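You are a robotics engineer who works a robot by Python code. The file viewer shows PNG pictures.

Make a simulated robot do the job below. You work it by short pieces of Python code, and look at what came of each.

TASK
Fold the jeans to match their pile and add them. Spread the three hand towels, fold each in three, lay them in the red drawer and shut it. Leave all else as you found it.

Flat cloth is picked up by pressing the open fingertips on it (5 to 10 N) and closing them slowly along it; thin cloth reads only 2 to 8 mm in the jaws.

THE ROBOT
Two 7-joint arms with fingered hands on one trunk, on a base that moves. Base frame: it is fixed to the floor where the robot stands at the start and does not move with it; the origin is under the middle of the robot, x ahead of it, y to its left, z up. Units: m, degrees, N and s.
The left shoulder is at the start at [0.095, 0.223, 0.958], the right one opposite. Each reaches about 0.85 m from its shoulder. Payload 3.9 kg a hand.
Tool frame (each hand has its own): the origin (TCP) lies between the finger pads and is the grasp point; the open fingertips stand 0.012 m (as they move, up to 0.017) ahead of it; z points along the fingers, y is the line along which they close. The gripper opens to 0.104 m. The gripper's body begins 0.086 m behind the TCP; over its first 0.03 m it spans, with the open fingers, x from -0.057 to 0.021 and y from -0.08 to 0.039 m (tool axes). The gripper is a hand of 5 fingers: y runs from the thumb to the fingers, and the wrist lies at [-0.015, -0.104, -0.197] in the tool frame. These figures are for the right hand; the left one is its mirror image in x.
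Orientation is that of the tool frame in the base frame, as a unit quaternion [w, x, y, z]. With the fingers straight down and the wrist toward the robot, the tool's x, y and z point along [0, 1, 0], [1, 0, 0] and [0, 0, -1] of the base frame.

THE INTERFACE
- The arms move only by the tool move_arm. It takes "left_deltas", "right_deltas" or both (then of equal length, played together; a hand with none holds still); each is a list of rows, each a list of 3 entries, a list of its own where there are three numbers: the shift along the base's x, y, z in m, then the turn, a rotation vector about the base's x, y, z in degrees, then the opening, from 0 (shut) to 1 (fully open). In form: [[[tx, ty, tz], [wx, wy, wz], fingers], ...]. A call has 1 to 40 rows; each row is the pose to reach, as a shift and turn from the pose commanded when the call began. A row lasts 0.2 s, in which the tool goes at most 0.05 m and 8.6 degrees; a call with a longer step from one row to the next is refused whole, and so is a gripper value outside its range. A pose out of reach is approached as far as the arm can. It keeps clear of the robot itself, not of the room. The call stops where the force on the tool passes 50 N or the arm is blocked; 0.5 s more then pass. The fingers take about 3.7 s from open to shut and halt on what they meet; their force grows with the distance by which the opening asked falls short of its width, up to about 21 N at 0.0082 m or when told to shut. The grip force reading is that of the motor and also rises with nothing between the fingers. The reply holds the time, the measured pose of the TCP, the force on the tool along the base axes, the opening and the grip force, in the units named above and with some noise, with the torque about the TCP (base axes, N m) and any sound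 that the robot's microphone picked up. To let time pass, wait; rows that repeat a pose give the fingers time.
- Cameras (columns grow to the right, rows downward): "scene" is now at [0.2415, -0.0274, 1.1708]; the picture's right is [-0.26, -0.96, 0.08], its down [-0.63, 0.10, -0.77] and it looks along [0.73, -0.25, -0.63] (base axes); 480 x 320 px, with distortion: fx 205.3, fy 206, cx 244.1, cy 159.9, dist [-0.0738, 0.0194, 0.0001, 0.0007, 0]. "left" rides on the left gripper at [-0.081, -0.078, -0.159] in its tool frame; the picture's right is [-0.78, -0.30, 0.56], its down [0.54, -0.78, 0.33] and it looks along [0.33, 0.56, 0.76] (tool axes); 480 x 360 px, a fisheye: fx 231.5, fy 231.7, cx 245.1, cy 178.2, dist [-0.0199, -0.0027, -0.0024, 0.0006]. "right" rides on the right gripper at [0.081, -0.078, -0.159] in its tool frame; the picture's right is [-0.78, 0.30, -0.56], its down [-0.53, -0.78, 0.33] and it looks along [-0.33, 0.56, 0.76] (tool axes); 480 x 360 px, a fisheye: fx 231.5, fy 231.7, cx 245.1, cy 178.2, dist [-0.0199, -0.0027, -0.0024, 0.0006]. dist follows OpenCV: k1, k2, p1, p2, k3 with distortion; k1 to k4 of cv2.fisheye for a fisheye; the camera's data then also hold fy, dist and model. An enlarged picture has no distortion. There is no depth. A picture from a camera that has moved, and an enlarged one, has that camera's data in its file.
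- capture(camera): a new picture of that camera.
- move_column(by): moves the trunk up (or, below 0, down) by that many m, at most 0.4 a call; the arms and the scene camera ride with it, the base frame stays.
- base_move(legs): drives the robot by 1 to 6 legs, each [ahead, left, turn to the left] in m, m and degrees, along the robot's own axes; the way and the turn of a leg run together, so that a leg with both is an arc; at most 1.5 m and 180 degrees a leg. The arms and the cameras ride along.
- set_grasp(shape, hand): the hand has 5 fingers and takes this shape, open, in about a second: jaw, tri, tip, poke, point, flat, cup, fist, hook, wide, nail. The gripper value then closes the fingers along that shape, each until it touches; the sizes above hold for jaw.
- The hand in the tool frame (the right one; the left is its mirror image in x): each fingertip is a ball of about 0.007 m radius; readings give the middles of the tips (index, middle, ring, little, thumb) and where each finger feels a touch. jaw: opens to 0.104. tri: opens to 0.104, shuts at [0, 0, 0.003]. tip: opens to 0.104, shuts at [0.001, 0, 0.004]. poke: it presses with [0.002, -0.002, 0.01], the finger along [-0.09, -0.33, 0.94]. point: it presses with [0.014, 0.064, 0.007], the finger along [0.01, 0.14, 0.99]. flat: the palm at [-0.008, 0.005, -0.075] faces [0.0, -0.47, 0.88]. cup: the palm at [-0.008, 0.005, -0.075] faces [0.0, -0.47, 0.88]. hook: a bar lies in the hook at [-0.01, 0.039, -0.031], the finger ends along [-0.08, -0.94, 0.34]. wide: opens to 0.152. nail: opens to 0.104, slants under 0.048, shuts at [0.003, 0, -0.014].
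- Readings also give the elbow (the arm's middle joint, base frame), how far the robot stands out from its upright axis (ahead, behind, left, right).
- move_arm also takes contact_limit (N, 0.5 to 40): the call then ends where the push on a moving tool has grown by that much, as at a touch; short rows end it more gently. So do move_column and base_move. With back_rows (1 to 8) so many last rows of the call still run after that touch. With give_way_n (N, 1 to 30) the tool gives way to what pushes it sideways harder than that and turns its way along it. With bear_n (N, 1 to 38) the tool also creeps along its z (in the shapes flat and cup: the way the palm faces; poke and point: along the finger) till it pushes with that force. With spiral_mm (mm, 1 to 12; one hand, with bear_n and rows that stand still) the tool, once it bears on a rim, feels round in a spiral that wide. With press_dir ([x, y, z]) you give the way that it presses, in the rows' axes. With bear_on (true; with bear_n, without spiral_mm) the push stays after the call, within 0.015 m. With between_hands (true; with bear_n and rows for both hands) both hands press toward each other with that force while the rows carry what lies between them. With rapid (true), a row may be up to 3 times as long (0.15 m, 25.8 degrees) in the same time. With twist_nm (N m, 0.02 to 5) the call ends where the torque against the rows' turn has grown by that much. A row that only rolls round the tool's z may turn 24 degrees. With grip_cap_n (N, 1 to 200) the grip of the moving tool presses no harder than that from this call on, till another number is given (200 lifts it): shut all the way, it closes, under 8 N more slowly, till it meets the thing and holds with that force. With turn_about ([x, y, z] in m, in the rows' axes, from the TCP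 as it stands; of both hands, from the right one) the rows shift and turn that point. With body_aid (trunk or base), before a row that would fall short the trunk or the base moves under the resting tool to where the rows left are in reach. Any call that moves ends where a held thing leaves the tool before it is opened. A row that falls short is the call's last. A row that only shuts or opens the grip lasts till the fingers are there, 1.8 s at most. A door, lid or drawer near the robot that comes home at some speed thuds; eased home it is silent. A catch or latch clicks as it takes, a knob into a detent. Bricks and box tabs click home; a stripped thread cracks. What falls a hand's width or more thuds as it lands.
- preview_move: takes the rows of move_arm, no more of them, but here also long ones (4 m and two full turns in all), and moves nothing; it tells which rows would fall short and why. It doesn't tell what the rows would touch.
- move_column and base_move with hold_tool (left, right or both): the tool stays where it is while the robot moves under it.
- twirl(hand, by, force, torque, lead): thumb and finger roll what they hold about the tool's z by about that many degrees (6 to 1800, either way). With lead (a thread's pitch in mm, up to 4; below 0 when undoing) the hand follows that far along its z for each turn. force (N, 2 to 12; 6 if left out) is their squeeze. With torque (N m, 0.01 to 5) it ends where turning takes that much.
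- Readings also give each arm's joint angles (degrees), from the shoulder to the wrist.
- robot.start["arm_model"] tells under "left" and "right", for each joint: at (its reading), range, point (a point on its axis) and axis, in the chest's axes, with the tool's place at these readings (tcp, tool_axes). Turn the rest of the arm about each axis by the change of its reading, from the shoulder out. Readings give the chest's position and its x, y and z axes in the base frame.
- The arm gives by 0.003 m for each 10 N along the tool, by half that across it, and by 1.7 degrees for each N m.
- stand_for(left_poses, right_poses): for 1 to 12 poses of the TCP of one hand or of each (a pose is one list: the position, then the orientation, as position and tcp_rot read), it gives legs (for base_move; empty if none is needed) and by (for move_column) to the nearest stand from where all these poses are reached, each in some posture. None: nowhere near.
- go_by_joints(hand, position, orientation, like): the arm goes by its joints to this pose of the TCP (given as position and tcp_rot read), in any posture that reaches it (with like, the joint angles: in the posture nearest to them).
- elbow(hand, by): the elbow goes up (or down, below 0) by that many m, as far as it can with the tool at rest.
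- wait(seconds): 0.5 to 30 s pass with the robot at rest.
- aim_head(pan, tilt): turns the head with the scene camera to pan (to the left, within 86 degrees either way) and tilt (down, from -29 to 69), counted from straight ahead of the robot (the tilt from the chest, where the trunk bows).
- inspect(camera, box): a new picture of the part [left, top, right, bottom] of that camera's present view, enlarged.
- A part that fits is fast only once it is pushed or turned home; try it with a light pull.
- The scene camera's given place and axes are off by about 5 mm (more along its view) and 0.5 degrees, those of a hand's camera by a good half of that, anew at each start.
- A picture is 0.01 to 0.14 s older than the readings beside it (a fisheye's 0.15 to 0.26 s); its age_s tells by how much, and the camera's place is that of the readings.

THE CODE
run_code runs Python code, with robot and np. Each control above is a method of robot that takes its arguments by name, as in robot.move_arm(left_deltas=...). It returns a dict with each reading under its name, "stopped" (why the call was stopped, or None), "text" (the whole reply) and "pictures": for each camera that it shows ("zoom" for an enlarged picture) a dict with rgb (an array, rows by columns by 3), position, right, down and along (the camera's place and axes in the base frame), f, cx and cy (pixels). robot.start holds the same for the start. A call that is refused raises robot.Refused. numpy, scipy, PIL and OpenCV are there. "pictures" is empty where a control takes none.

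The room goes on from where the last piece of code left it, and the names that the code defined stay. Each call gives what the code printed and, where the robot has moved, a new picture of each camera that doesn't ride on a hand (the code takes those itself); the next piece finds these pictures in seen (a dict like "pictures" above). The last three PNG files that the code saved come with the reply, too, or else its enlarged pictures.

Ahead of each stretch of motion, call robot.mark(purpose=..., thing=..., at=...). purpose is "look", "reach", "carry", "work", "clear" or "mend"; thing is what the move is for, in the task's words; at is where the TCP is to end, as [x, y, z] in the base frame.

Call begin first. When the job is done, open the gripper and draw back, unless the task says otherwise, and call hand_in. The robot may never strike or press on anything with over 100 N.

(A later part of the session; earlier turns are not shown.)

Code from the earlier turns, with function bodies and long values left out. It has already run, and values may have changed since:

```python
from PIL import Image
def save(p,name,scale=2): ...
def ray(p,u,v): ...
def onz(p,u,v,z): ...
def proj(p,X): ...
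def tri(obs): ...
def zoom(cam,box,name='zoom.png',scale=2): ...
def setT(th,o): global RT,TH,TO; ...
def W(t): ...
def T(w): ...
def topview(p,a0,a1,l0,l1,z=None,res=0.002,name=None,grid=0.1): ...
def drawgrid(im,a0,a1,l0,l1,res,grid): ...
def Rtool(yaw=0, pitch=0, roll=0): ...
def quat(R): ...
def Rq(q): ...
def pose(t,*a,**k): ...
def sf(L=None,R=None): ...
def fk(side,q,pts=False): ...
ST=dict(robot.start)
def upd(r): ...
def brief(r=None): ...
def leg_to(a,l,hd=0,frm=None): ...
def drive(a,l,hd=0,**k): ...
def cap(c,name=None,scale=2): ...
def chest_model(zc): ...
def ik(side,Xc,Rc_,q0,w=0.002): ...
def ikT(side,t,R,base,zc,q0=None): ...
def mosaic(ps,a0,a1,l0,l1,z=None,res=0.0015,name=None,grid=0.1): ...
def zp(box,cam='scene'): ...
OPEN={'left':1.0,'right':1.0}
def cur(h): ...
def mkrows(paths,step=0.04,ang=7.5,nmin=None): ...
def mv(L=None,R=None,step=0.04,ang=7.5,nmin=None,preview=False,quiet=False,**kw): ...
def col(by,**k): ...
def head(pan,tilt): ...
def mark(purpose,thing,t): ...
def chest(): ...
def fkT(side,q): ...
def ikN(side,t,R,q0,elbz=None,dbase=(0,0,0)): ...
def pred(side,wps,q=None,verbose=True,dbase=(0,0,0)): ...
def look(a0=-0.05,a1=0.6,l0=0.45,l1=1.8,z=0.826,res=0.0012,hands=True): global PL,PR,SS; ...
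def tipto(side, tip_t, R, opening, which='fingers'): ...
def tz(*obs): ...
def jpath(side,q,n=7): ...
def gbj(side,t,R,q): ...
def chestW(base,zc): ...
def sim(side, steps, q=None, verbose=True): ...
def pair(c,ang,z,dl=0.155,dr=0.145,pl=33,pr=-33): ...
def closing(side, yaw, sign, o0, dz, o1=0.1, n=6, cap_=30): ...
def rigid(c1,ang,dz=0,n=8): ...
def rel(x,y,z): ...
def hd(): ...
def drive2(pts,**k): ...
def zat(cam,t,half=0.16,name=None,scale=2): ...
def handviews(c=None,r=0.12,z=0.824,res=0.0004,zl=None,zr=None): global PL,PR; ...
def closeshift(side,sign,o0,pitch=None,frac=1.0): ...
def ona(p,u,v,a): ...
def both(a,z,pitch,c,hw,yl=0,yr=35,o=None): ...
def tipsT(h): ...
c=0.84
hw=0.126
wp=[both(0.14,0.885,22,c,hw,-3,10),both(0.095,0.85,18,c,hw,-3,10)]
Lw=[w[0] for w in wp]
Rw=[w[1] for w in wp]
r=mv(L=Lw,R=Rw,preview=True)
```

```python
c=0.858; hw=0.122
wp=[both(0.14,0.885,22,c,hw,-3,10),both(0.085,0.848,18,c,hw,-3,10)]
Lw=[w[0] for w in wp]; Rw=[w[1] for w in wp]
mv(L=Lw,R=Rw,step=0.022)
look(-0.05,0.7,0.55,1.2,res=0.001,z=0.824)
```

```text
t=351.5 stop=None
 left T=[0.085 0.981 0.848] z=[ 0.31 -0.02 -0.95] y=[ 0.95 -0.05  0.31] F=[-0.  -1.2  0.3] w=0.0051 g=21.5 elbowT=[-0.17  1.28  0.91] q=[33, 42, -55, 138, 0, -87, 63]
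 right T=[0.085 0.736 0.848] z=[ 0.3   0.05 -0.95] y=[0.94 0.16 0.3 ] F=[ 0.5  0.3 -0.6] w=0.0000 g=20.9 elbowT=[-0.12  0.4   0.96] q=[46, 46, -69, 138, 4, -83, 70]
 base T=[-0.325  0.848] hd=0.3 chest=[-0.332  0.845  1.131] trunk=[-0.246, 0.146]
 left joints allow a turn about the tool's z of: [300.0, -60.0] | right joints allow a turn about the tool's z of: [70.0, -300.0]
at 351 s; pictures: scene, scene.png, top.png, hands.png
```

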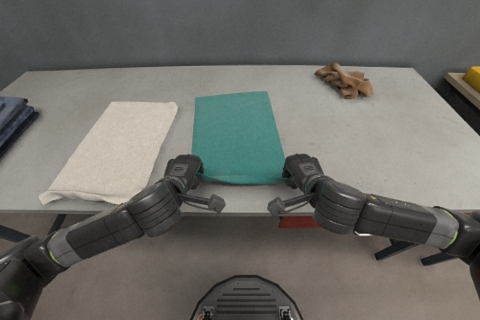

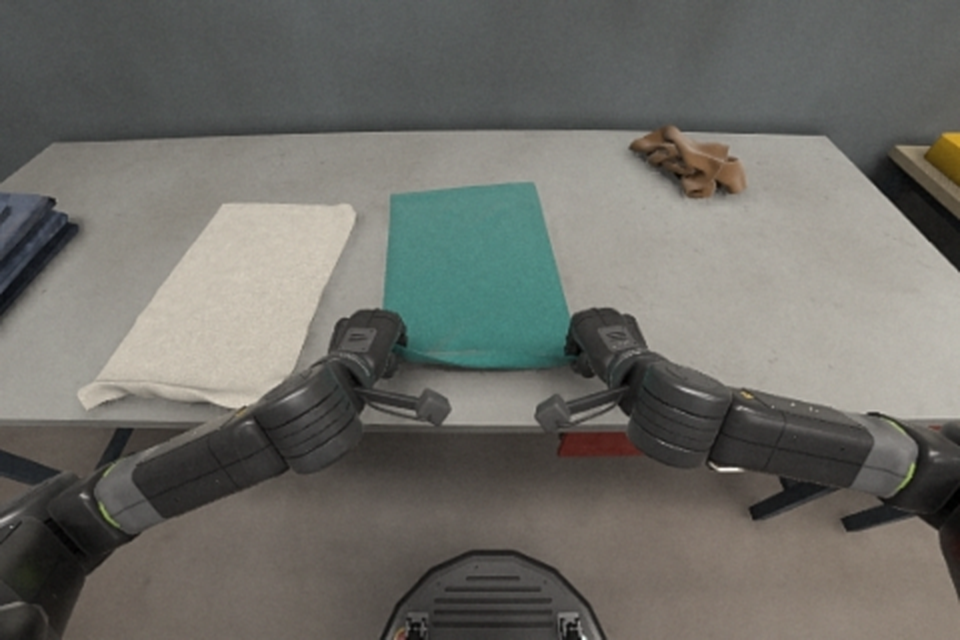

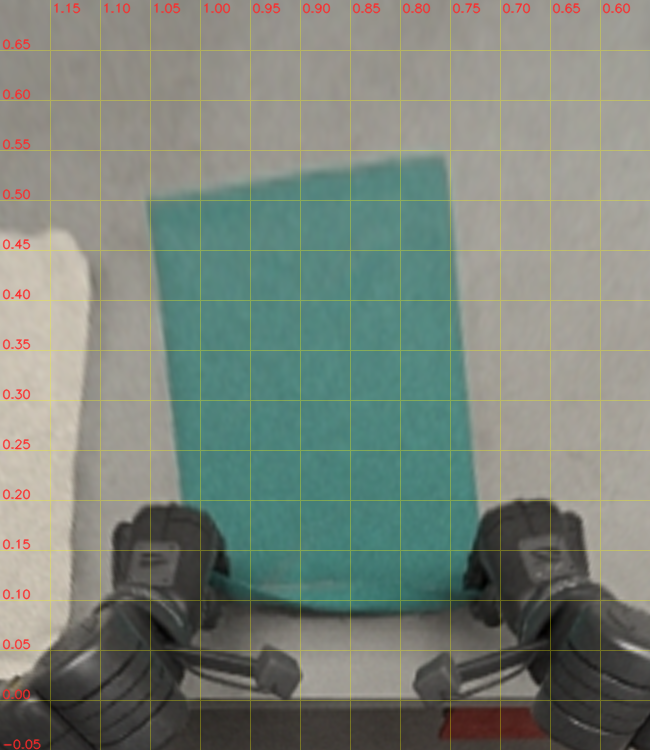

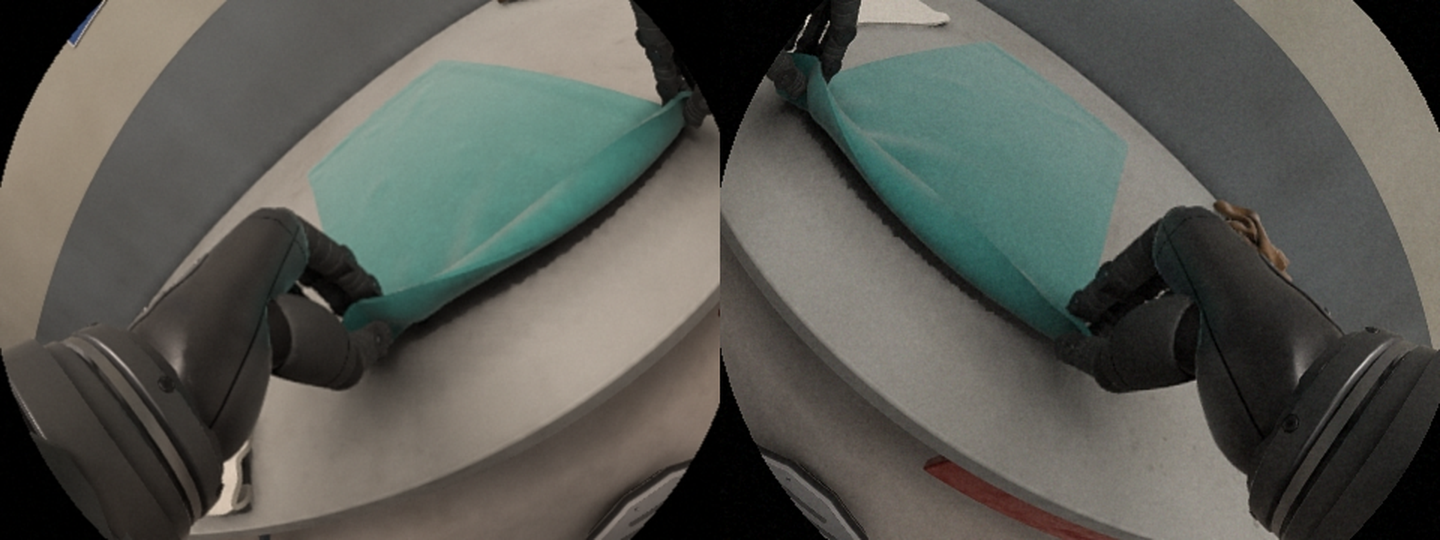

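```python
look(-0.1,0.8,0.2,1.5)
print(cur('left'),cur('right'),OPEN)
```

```text
(array([0.0854, 0.9815, 0.8475]), array([[ 0.2694,  0.9155,  0.2987],
       [ 0.963 , -0.2563, -0.0833],
       [ 0.0003,  0.31  , -0.9507]])) (array([0.0851, 0.7356, 0.8483]), array([[ 0.047 ,  0.9514,  0.3044],
       [ 0.9989, -0.0452, -0.0128],
       [ 0.0016,  0.3046, -0.9525]])) {'left': 0.0, 'right': 0.0}
at 351 s; pictures: scene.png, top.png, hands.png
```

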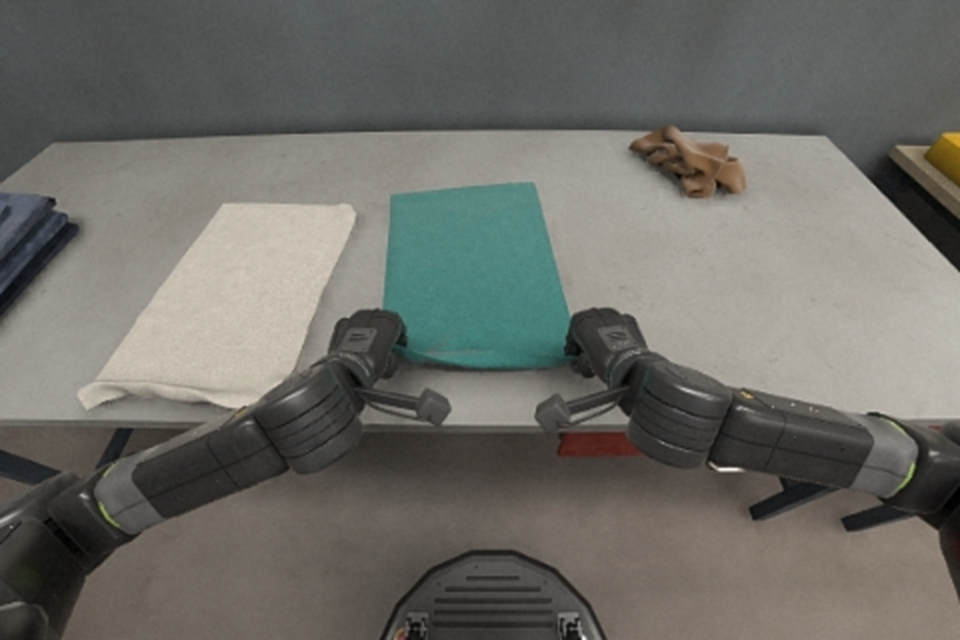

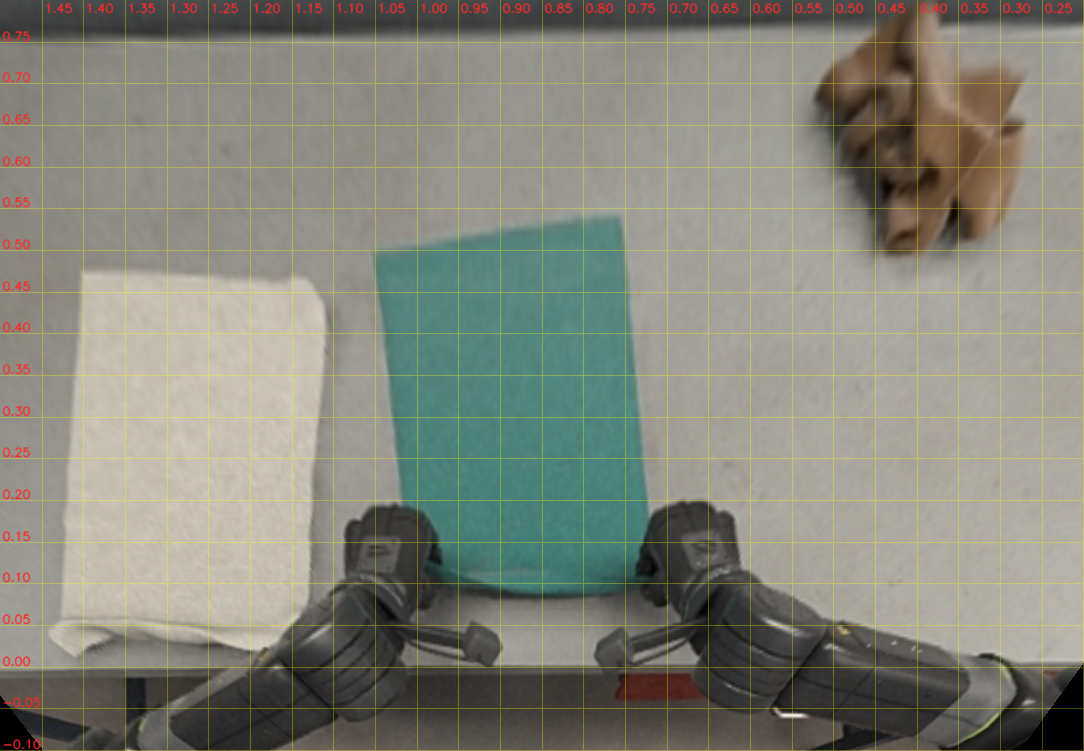

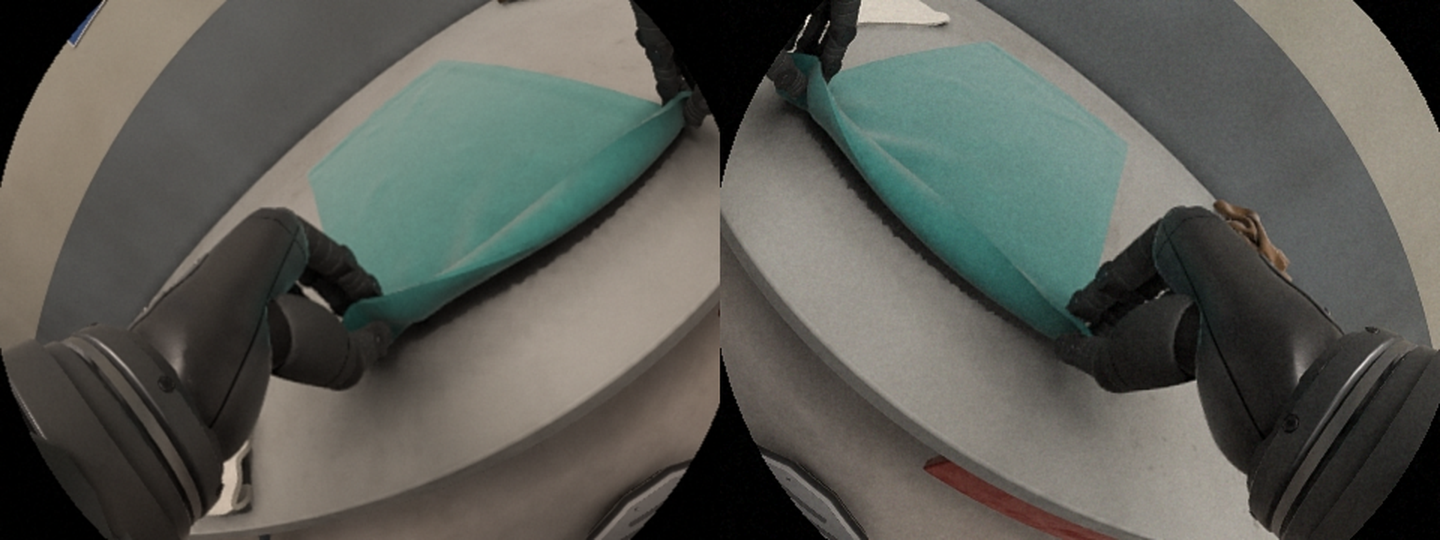

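```python
print(np.round(tipsT('left'),3)); print(np.round(tipsT('right'),3))
RL=Rtool(0,-8); RR=Rtool(6,-8)
tL=tipto('left',[0.118,0.978,0.828],RL,0.45); tR=tipto('right',[0.112,0.752,0.828],RR,0.45)
print(tL,tR)
pred('left',[(tL,RL)]); pred('right',[(tR,RR)])
mv(L=[(tL,RL,0.45)],R=[(tR,RR,0.45)],nmin=[8],preview=True)
handviews(zl=0.845,zr=0.845)
```

```text
[[0.098 0.976 0.848]
 [0.096 0.993 0.847]
 [0.091 1.008 0.848]
 [0.09  1.026 0.861]
 [0.083 0.981 0.847]]
[[0.091 0.744 0.846]
 [0.09  0.725 0.846]
 [0.089 0.708 0.847]
 [0.091 0.693 0.861]
 [0.077 0.737 0.842]]
[0.0885 0.975  0.8434] [0.0823 0.7519 0.8434]
left [0.088 0.975 0.843] q [  44   33  -48  125   31 -105   58] err 0.0 0.0 elbow [-0.104  1.235  0.919]
right [0.082 0.752 0.843] q [ 56  35 -62 125  38 -98  65] err 0.0 0.0 elbow [-0.069  0.45   0.963]
8 rows: every row is in reach
left fingertips at the last pose, as now bent (base frame): [[0.792, 0.333, 0.838], [0.794, 0.349, 0.838], [0.793, 0.366, 0.843], [0.799, 0.381, 0.854], [0.779, 0.341, 0.844]]
right fingertips at the last pose, as now bent (base frame): [[0.732, 0.13, 0.838], [0.727, 0.112, 0.84], [0.723, 0.096, 0.843], [0.726, 0.08, 0.855], [0.718, 0.127, 0.841]]
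at 351 s; pictures: scene, hands.png, t1.png
```

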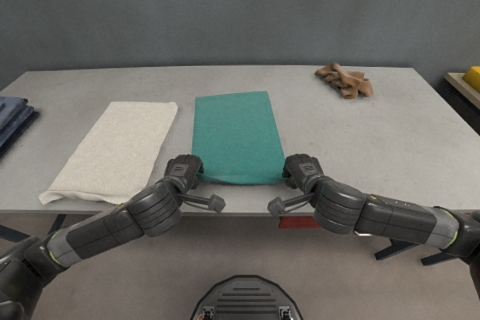

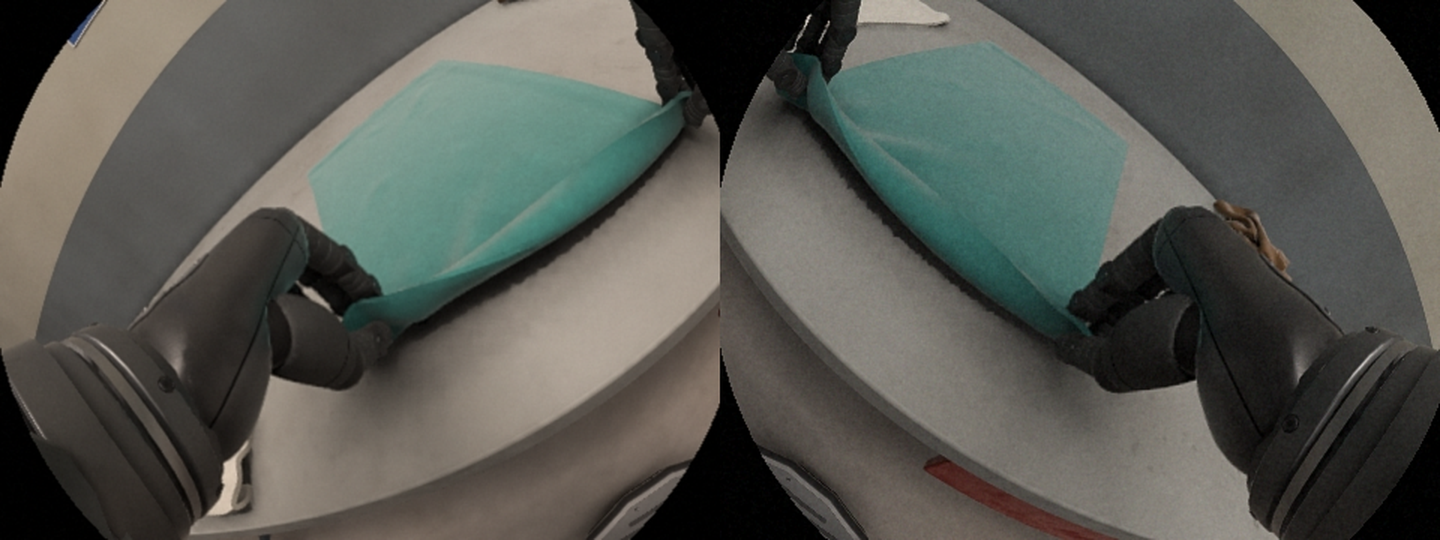

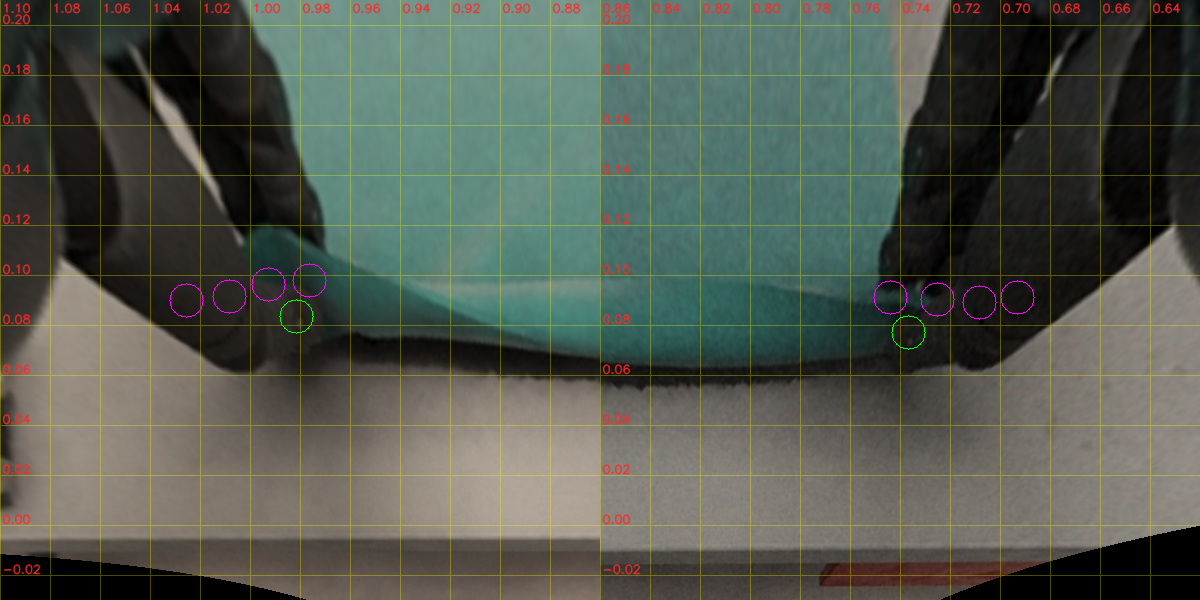

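```python
RL=Rtool(-2,-6); RR=Rtool(7,-6)
tL=tipto('left',[0.102,0.980,0.829],RL,0.45); tR=tipto('right',[0.097,0.745,0.829],RR,0.45)
print(tL,tR)
mark('work','teal towel: flatten its near hem',(tL+tR)/2)
mv(L=[(tL,RL,0.45)],R=[(tR,RR,0.45)],nmin=[9])
print(np.round(tipsT('left'),3)); print(np.round(tipsT('right'),3))
look(-0.1,0.6,0.6,1.2,res=0.0008)
```

```text
[0.0721 0.978  0.8434] [0.0671 0.7443 0.8434]
t=353.7 stop=None
 left T=[0.073 0.979 0.843] z=[-0.11  0.   -0.99] y=[ 0.99 -0.04 -0.11] F=[-0.   0.2 -0.2] w=0.0464 g=0.0 elbowT=[-0.11  1.25  0.92] q=[43, 35, -48, 130, 30, -103, 58]
 right T=[0.067 0.744 0.844] z=[-0.1  -0.01 -0.99] y=[ 0.99  0.12 -0.1 ] F=[ 0.1  0.2 -0.3] w=0.0452 g=0.0 elbowT=[-0.08  0.44  0.96] q=[54, 38, -63, 130, 35, -98, 67]
 base T=[-0.325  0.848] hd=0.3 chest=[-0.331  0.846  1.13 ] trunk=[-0.246, 0.146]
 left joints allow a turn about the tool's z of: [240.0, -90.0] | right joints allow a turn about the tool's z of: [90.0, -240.0]
[[0.102 0.972 0.837]
 [0.103 0.989 0.837]
 [0.104 1.005 0.841]
 [0.108 1.021 0.853]
 [0.042 0.98  0.843]]
[[0.096 0.753 0.837]
 [0.097 0.737 0.837]
 [0.101 0.72  0.84 ]
 [0.106 0.707 0.853]
 [0.037 0.74  0.843]]
at 354 s; pictures: scene, scene.png, top.png, hands.png
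```

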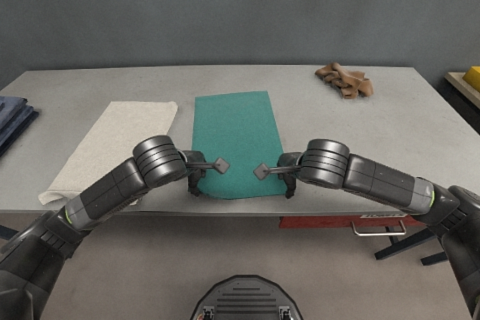

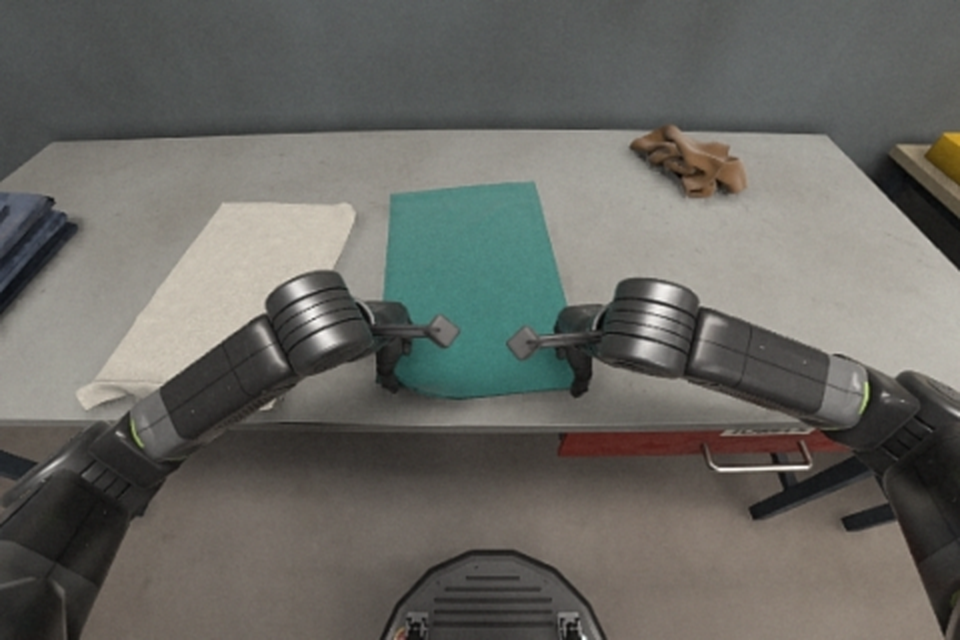

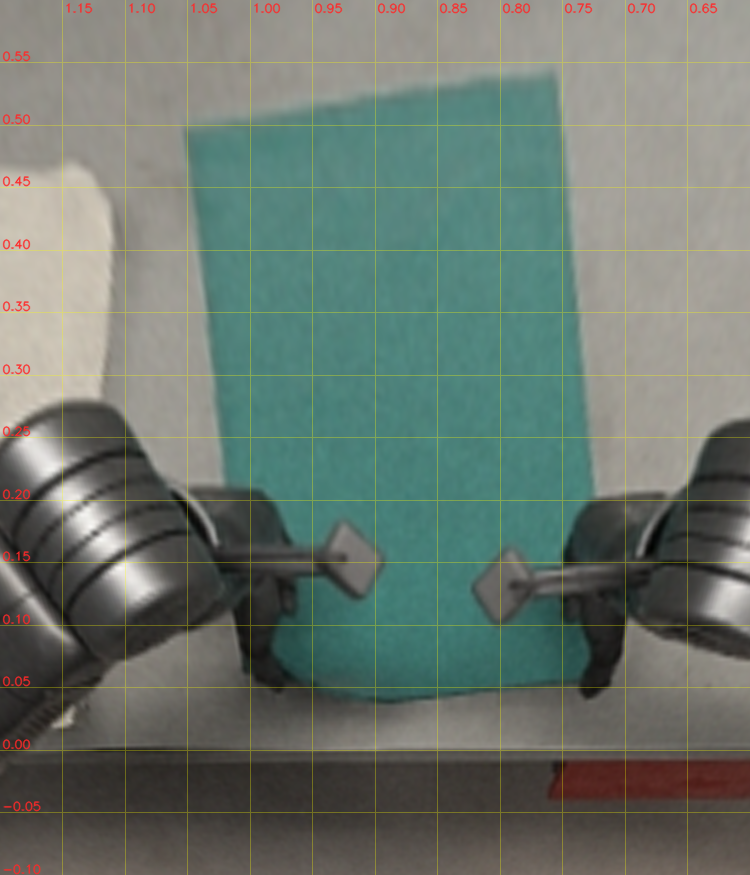

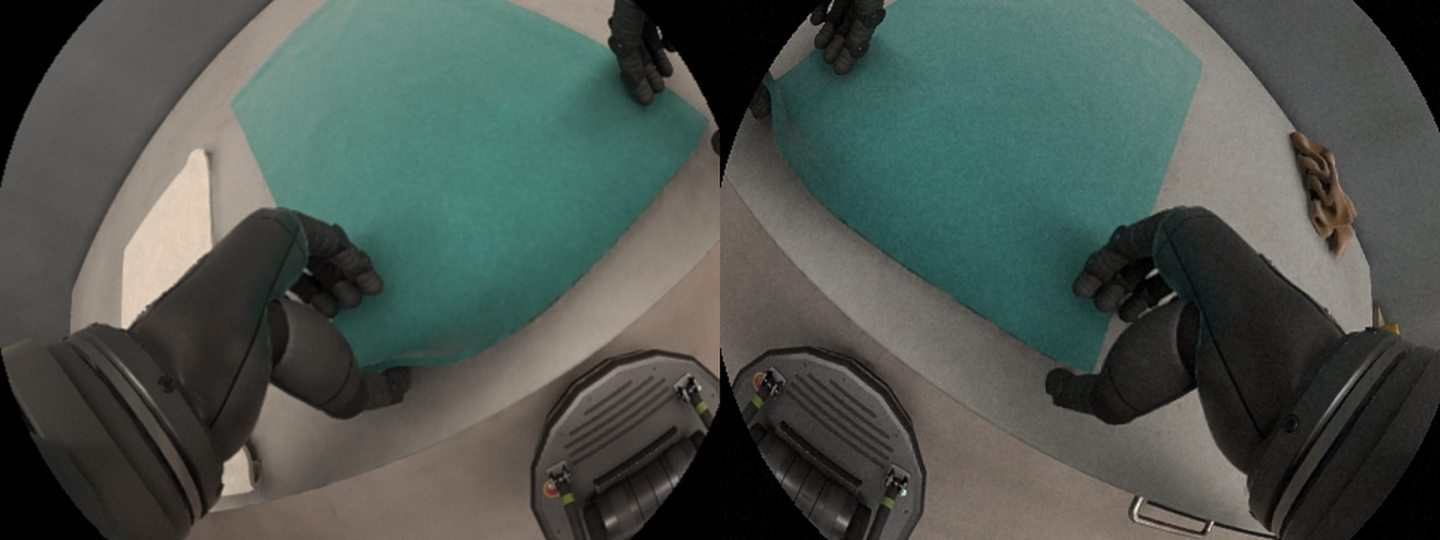

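```python
mark('clear','teal towel',[0.13,0.86,1.03])
L=[([0.056,0.980,0.848],Rtool(-2,-4),0.85),([0.06,0.99,0.90],Rtool(-2,0),0.85),([0.13,1.03,1.05],Rtool(0,10),0.7)]
R=[([0.067,0.744,0.865],Rtool(7,-4),0.55),([0.08,0.735,0.92],Rtool(7,0),0.6),([0.13,0.66,1.05],Rtool(5,10),0.6)]
pred('left',L);pred('right',R)
mv(L=L,R=R,nmin=[7,2,4])
look(-0.1,0.8,0.2,1.5,hands=False)
zat('scene',[0.58,0.42,0.85],45,'z1.png')
```

```text
left [0.056 0.98  0.848] q [  42   37  -49  135   28 -104   61] err 0.0 0.0 elbow [-0.122  1.256  0.919]
left [0.06 0.99 0.9 ] q [  47   37  -45  139   32 -110   61] err 0.0 0.0 elbow [-0.105  1.259  0.937]
left [0.13 1.03 1.05] q [  68   38  -35  130   45 -113   54] err 0.0 0.0 elbow [-0.053  1.265  1.023]
right [0.067 0.744 0.865] q [  57   38  -62  132   37 -100   68] err 0.0 0.0 elbow [-0.073  0.436  0.971]
right [0.08  0.735 0.92 ] q [  62   39  -57  134   42 -103   67] err 0.0 0.0 elbow [-0.06   0.433  0.995]
right [0.13 0.66 1.05] q [  73   49  -43  130   54 -101   56] err 0.0 0.0 elbow [-0.073  0.389  1.06 ]
t=357.8 stop=None
 left T=[0.129 1.03  1.05 ] z=[ 0.17  0.   -0.99] y=[0.99 0.01 0.17] F=[-0.3  0.   0.1] w=0.0720 g=0.0 elbowT=[-0.07  1.3   1.07] q=[77, 46, -48, 130, 52, -104, 62]
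 right T=[0.13  0.66  1.049] z=[ 0.18  0.02 -0.98] y=[0.98 0.09 0.18] F=[ 0.2 -0.4 -0.6] w=0.0621 g=0.1 elbowT=[-0.07  0.39  1.06] q=[73, 48, -43, 130, 54, -101, 56]
 base T=[-0.325  0.848] hd=0.3 chest=[-0.331  0.845  1.131] trunk=[-0.246, 0.146]
 left joints allow a turn about the tool's z of: [230.0, -130.0] | right joints allow a turn about the tool's z of: [110.0, -220.0]
at 358 s; pictures: scene, scene.png, top.png, z1.png
```

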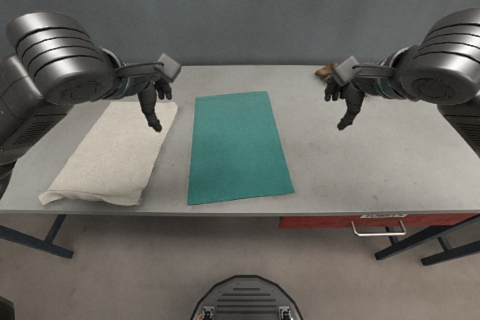

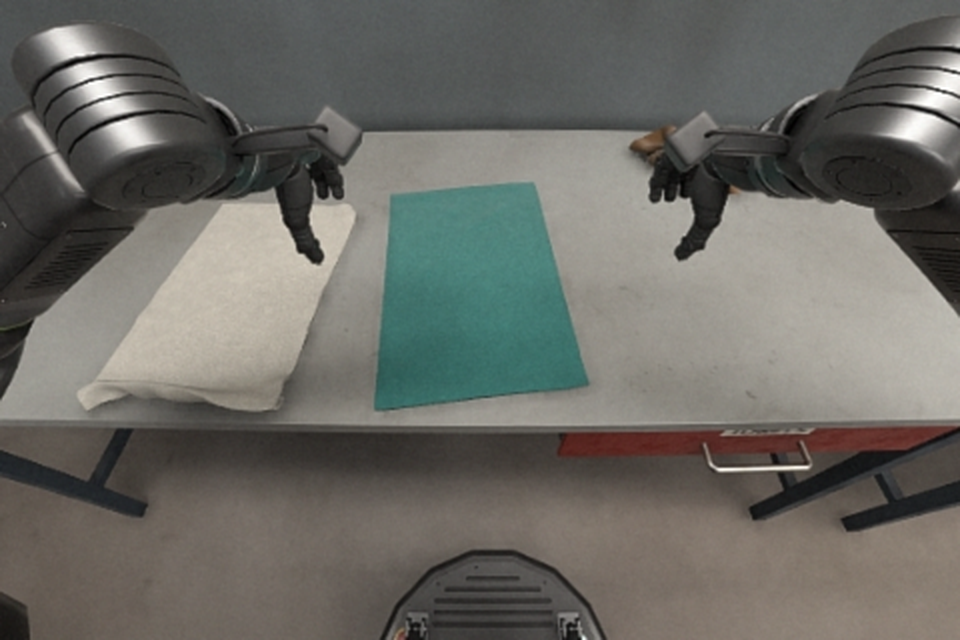

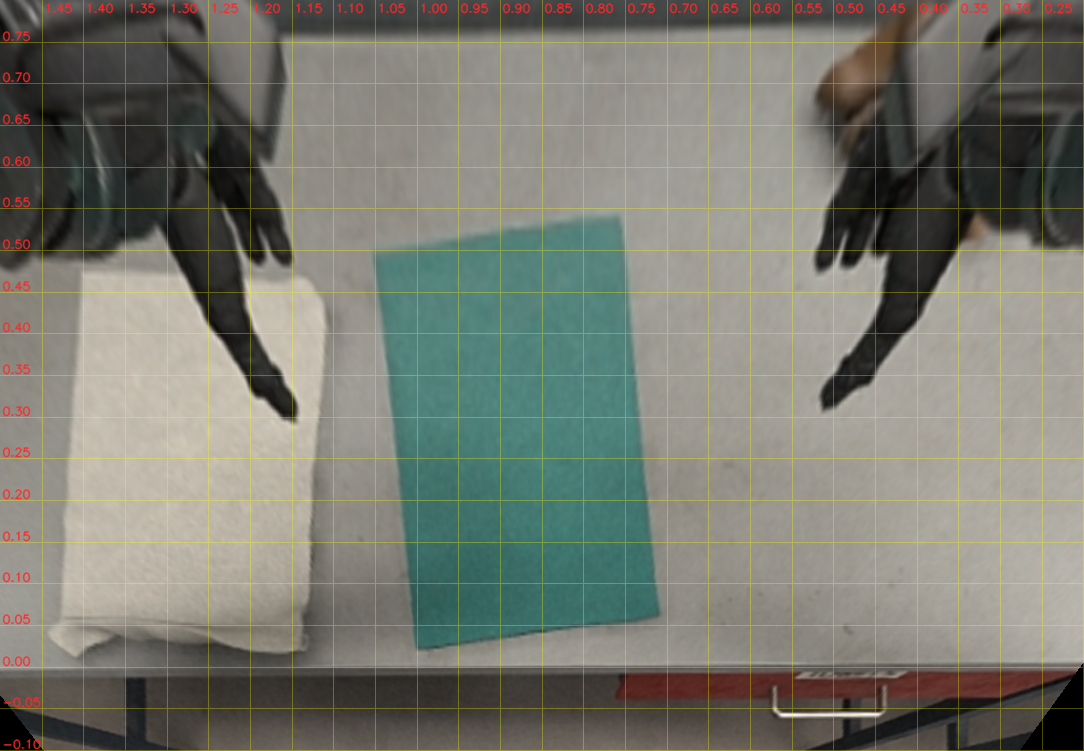

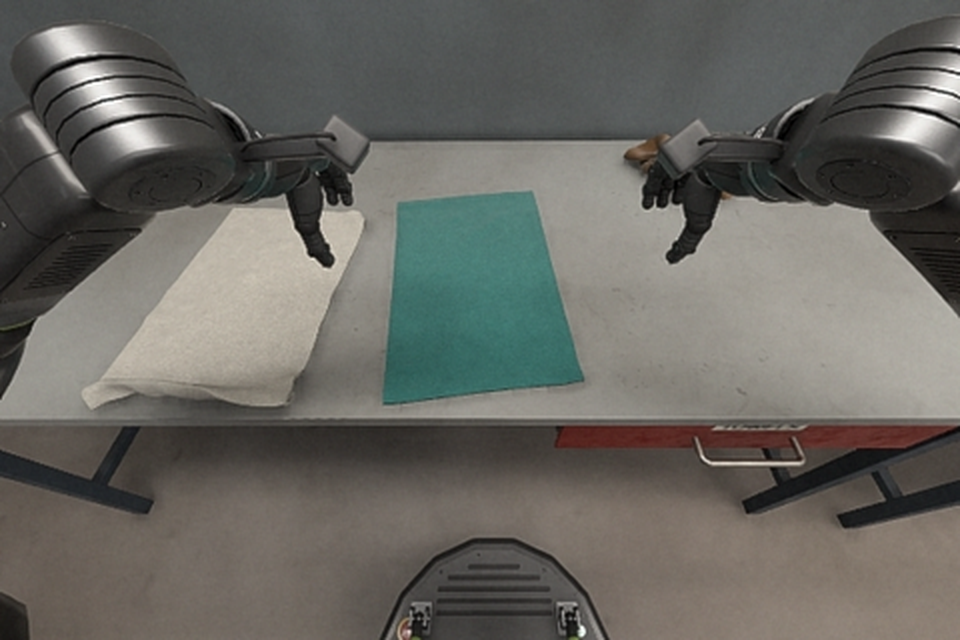

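```python
print([ (k,ST[k]) for k in ST if 'stand' in k])
mark('reach','brown towel',[0.225,0.27,1.05])
drive(-0.235,0.46,0)
look(0.3,0.8,0.15,0.7,z=0.85,res=0.0007)
```

```text
[('stands out', [0.52, 0.4, 0.53, 0.54])]
t=360.8 stop=None
 left T=[0.221 0.631 1.05 ] z=[ 0.17  0.   -0.99] y=[ 0.99 -0.    0.17] F=[-0.1  0.2  0. ] w=0.0720 g=0.0 elbowT=[0.03 0.9  1.07] q=[77, 46, -48, 130, 52, -104, 62]
 right T=[0.218 0.261 1.049] z=[ 0.17  0.02 -0.98] y=[0.98 0.08 0.17] F=[ 0.2 -0.3 -0.4] w=0.0621 g=0.0 elbowT=[ 0.01 -0.01  1.06] q=[73, 48, -43, 130, 54, -101, 56]
 base T=[-0.233  0.449] hd=-0.2 chest=[-0.241  0.451  1.131] trunk=[-0.246, 0.145]
at 361 s; pictures: scene, scene.png, top.png, hands.png
```

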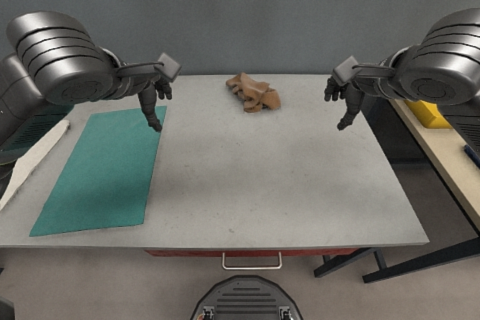

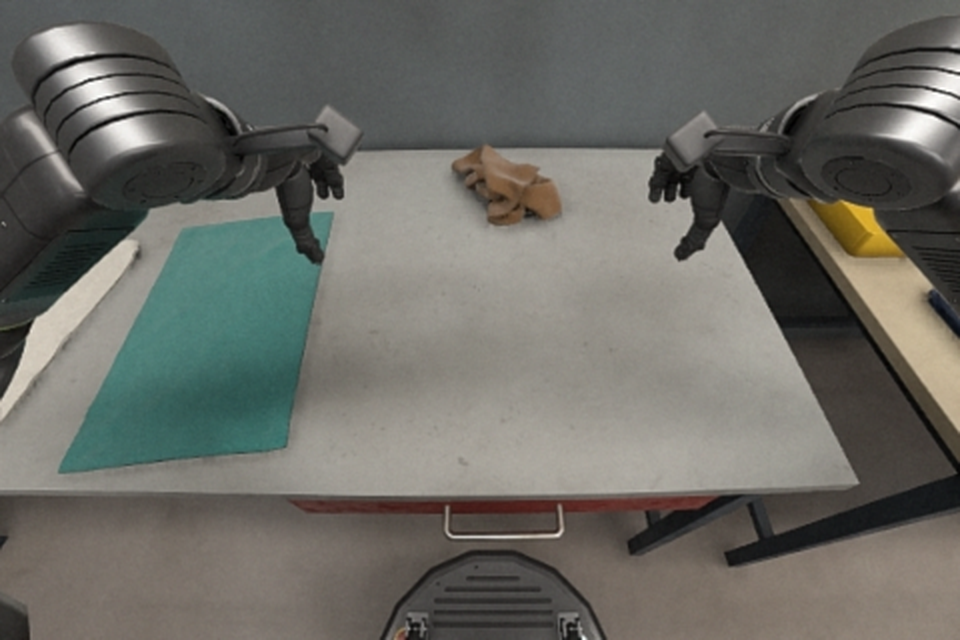

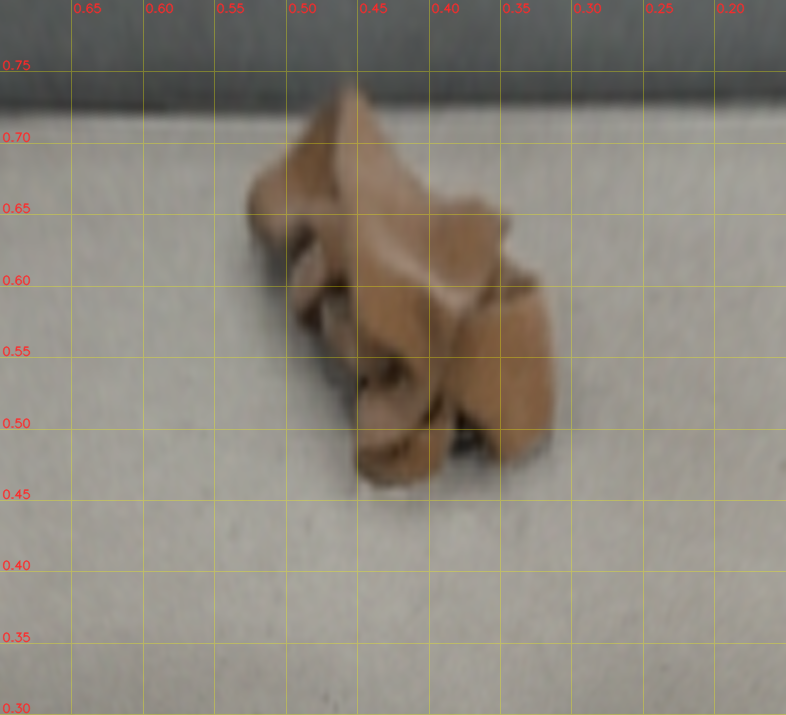

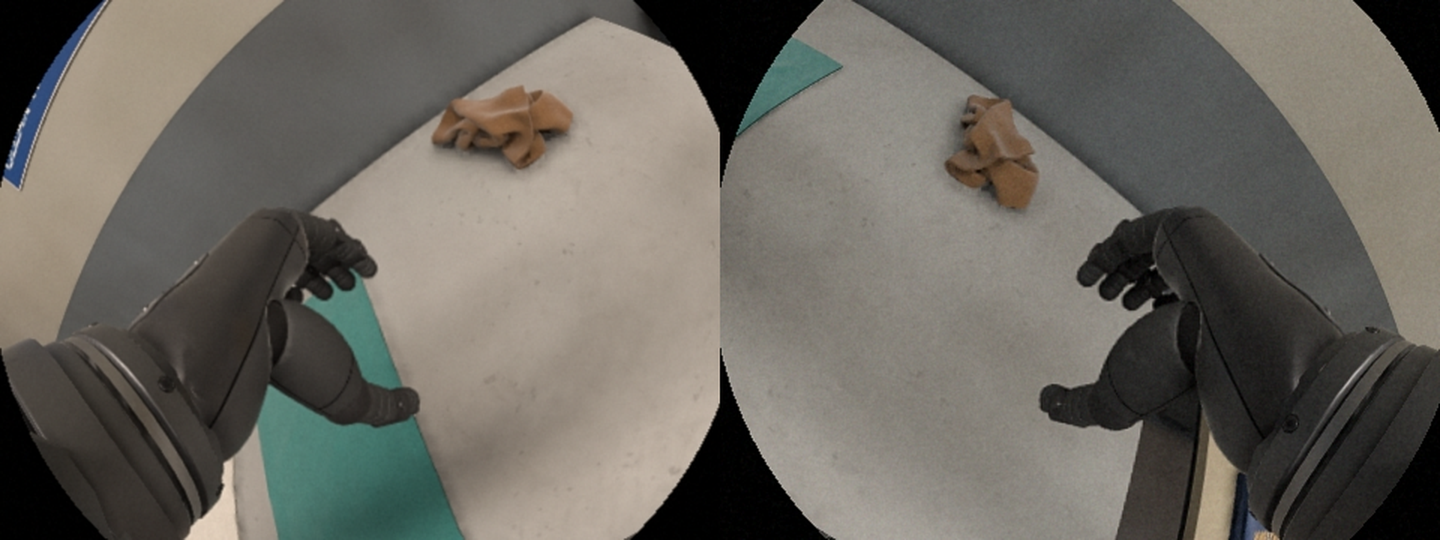

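```python
ZS=zat('scene',[0.57,0.42,0.85],0.15,'z1.png'); ZL=zat('left',[0.57,0.42,0.85],0.15,'z2.png'); ZR=zat('right',[0.57,0.42,0.85],0.15,'z3.png')
```

```text
at 361 s; pictures: z1.png, z2.png, z3.png
```

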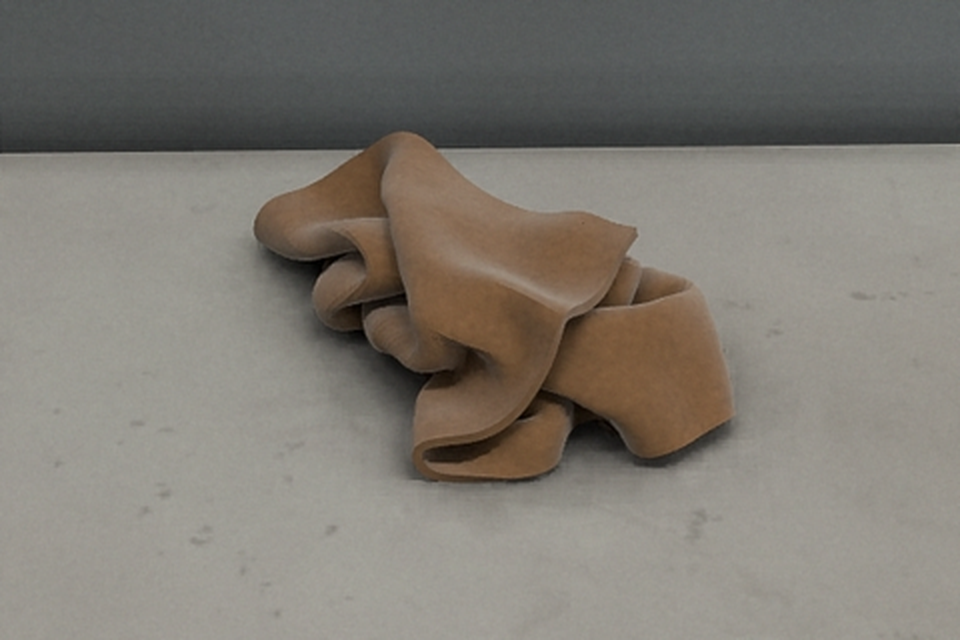

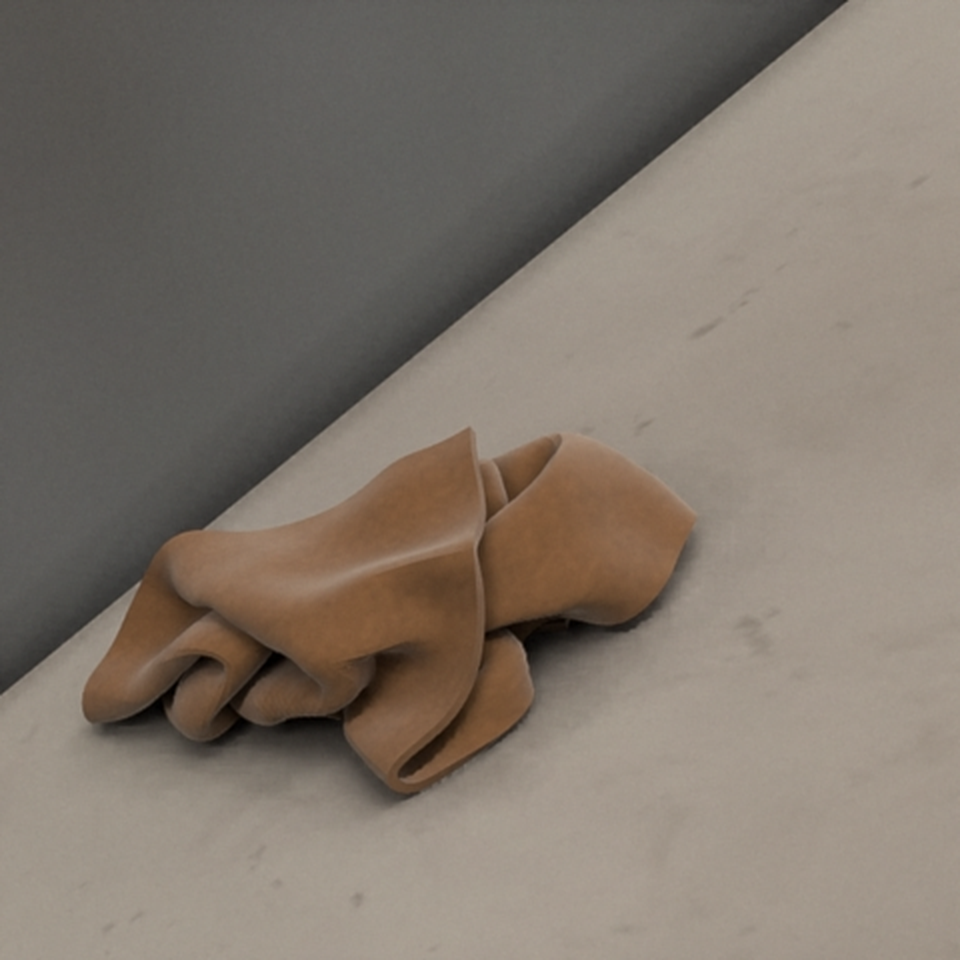

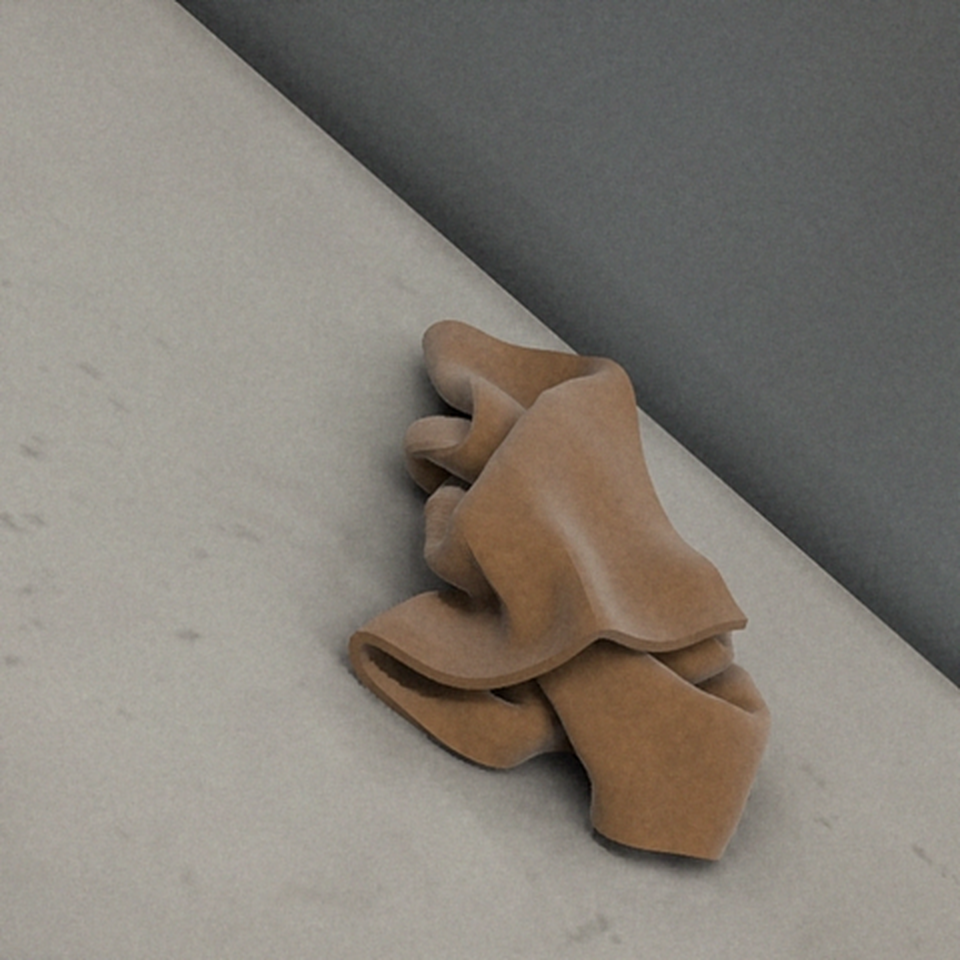

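```python
P={'A':((636,230),(470,428),(746,624)),'B':((567,316),(477,543),(602,635)),'C':((418,455),(395,780),(353,645)),'D':((552,466),(530,705),(503,766)),'E':((733,412),(696,517),(720,857)),'F':((580,212),(405,458),(713,565)),'G':((402,133),(185,533),(612,362)),'H':((650,458),(620,622),(600,835)),'I':((692,283),(560,435),(768,712))}
for k,(s,l,r) in P.items(): print(k,tz((ZS,*s),(ZL,*l),(ZR,*r)))
```

```text
A (array([0.573, 0.355, 0.889]), array([0.0064, 0.0033, 0.0032]))
B (array([0.511, 0.389, 0.888]), array([0.0061, 0.0031, 0.0032]))
C (array([0.482, 0.452, 0.839]), array([0.0061, 0.0037, 0.0031]))
D (array([0.497, 0.393, 0.82 ]), array([0.007 , 0.0056, 0.0015]))
E (array([0.521, 0.31 , 0.829]), array([0.0071, 0.0056, 0.0016]))
F (array([0.58 , 0.379, 0.893]), array([0.0057, 0.0039, 0.0018]))
G (array([0.627, 0.456, 0.903]), array([0.0054, 0.0035, 0.0019]))
H (array([0.505, 0.35 , 0.818]), array([0.008 , 0.0042, 0.0042]))
I (array([0.565, 0.329, 0.867]), array([0.0066, 0.0048, 0.0021]))
at 361 s; pictures: none, as the robot has not moved
```

```python
for k,(s,l,r) in P.items(): print(k,tz((ZL,*l),(ZR,*r)))
for yaw,pt in((61,45),(55,45),(50,55),(61,60),(45,35)):
    R=Rtool(yaw,pt); t=np.array([0.56,0.385,0.882]); z=RT.T@R[:,2]
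    print(yaw,pt); pred('right',[(t-0.08*z+[0,0,0.02],R),(t,R)])
    print(' lower'); pred('right',[(t,R)],dbase=(0.0,0,-0.08))
```

```text
A (array([0.572, 0.357, 0.886]), array([0.0001, 0.0001]))
B (array([0.512, 0.391, 0.884]), array([0.0005, 0.0005]))
C (array([0.485, 0.454, 0.833]), array([0.0007, 0.0007]))
D (array([0.499, 0.394, 0.814]), array([0.0017, 0.0017]))
E (array([0.523, 0.311, 0.824]), array([0.0019, 0.0019]))
F (array([0.579, 0.38 , 0.89 ]), array([0.0011, 0.0011]))
G (array([0.626, 0.456, 0.901]), array([0.0008, 0.0008]))
H (array([0.506, 0.352, 0.813]), array([0.0009, 0.0009]))
I (array([0.564, 0.331, 0.864]), array([0.0016, 0.0016]))
61 45
right [0.533 0.336 0.959] q [ 82   9 -28   7 113 -62 -94] err 0.014 4.1 elbow [0.118 0.188 1.076]
right [0.56  0.385 0.882] q [  76    3  -29    7  118  -51 -101] err 0.0357 9.3 elbow [0.112 0.22  1.042]
 lower
right [0.56  0.385 0.882] q [ 83   4 -38   7 123 -53 -93] err 0.0261 7.1 elbow [0.12  0.217 0.998]
55 45
right [0.528 0.339 0.959] q [ 81   8 -21   7 106 -59 -92] err 0.0015 0.4 elbow [0.118 0.191 1.074]
right [0.56  0.385 0.882] q [  75    2  -22    7  111  -47 -101] err 0.0265 6.6 elbow [0.112 0.223 1.04 ]
 lower
right [0.56  0.385 0.882] q [ 82   3 -25   7 109 -50 -92] err 0.0165 4.3 elbow [0.12  0.22  0.997]
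50 55
right [0.518 0.335 0.948] q [ 64  12 -17  34 112 -51 -89] err 0.0 0.0 elbow [0.084 0.166 0.984]
right [0.56  0.385 0.882] q [  72    2  -16    7  121  -47 -112] err 0.0222 5.4 elbow [0.106 0.224 1.022]
 lower
right [0.56  0.385 0.882] q [  79    3  -18    7  118  -49 -103] err 0.0095 2.4 elbow [0.117 0.22  0.978]
61 60
right [0.526 0.324 0.942] q [  75   10  -22    7  126  -65 -106] err 0.0176 5.3 elbow [0.109 0.18  1.041]
right [0.56  0.385 0.882] q [  72    3  -24    7  131  -54 -113] err 0.0416 11.1 elbow [0.105 0.217 1.019]
 lower
right [0.56  0.385 0.882] q [  78    4  -22    7  126  -56 -106] err 0.0292 8.1 elbow [0.115 0.213 0.973]
45 35
right [0.528 0.353 0.968] q [ 73  14 -35  40  88 -45 -52] err 0.0 0.0 elbow [0.1   0.16  1.026]
right [0.56  0.385 0.882] q [ 78   0 -27   7 101 -39 -85] err 0.0116 2.6 elbow [0.116 0.235 1.054]
 lower
right [0.56  0.385 0.882] q [ 85   1 -28   7  95 -44 -75] err 0.0035 0.8 elbow [0.122 0.232 1.014]
at 361 s; pictures: none, as the robot has not moved
```

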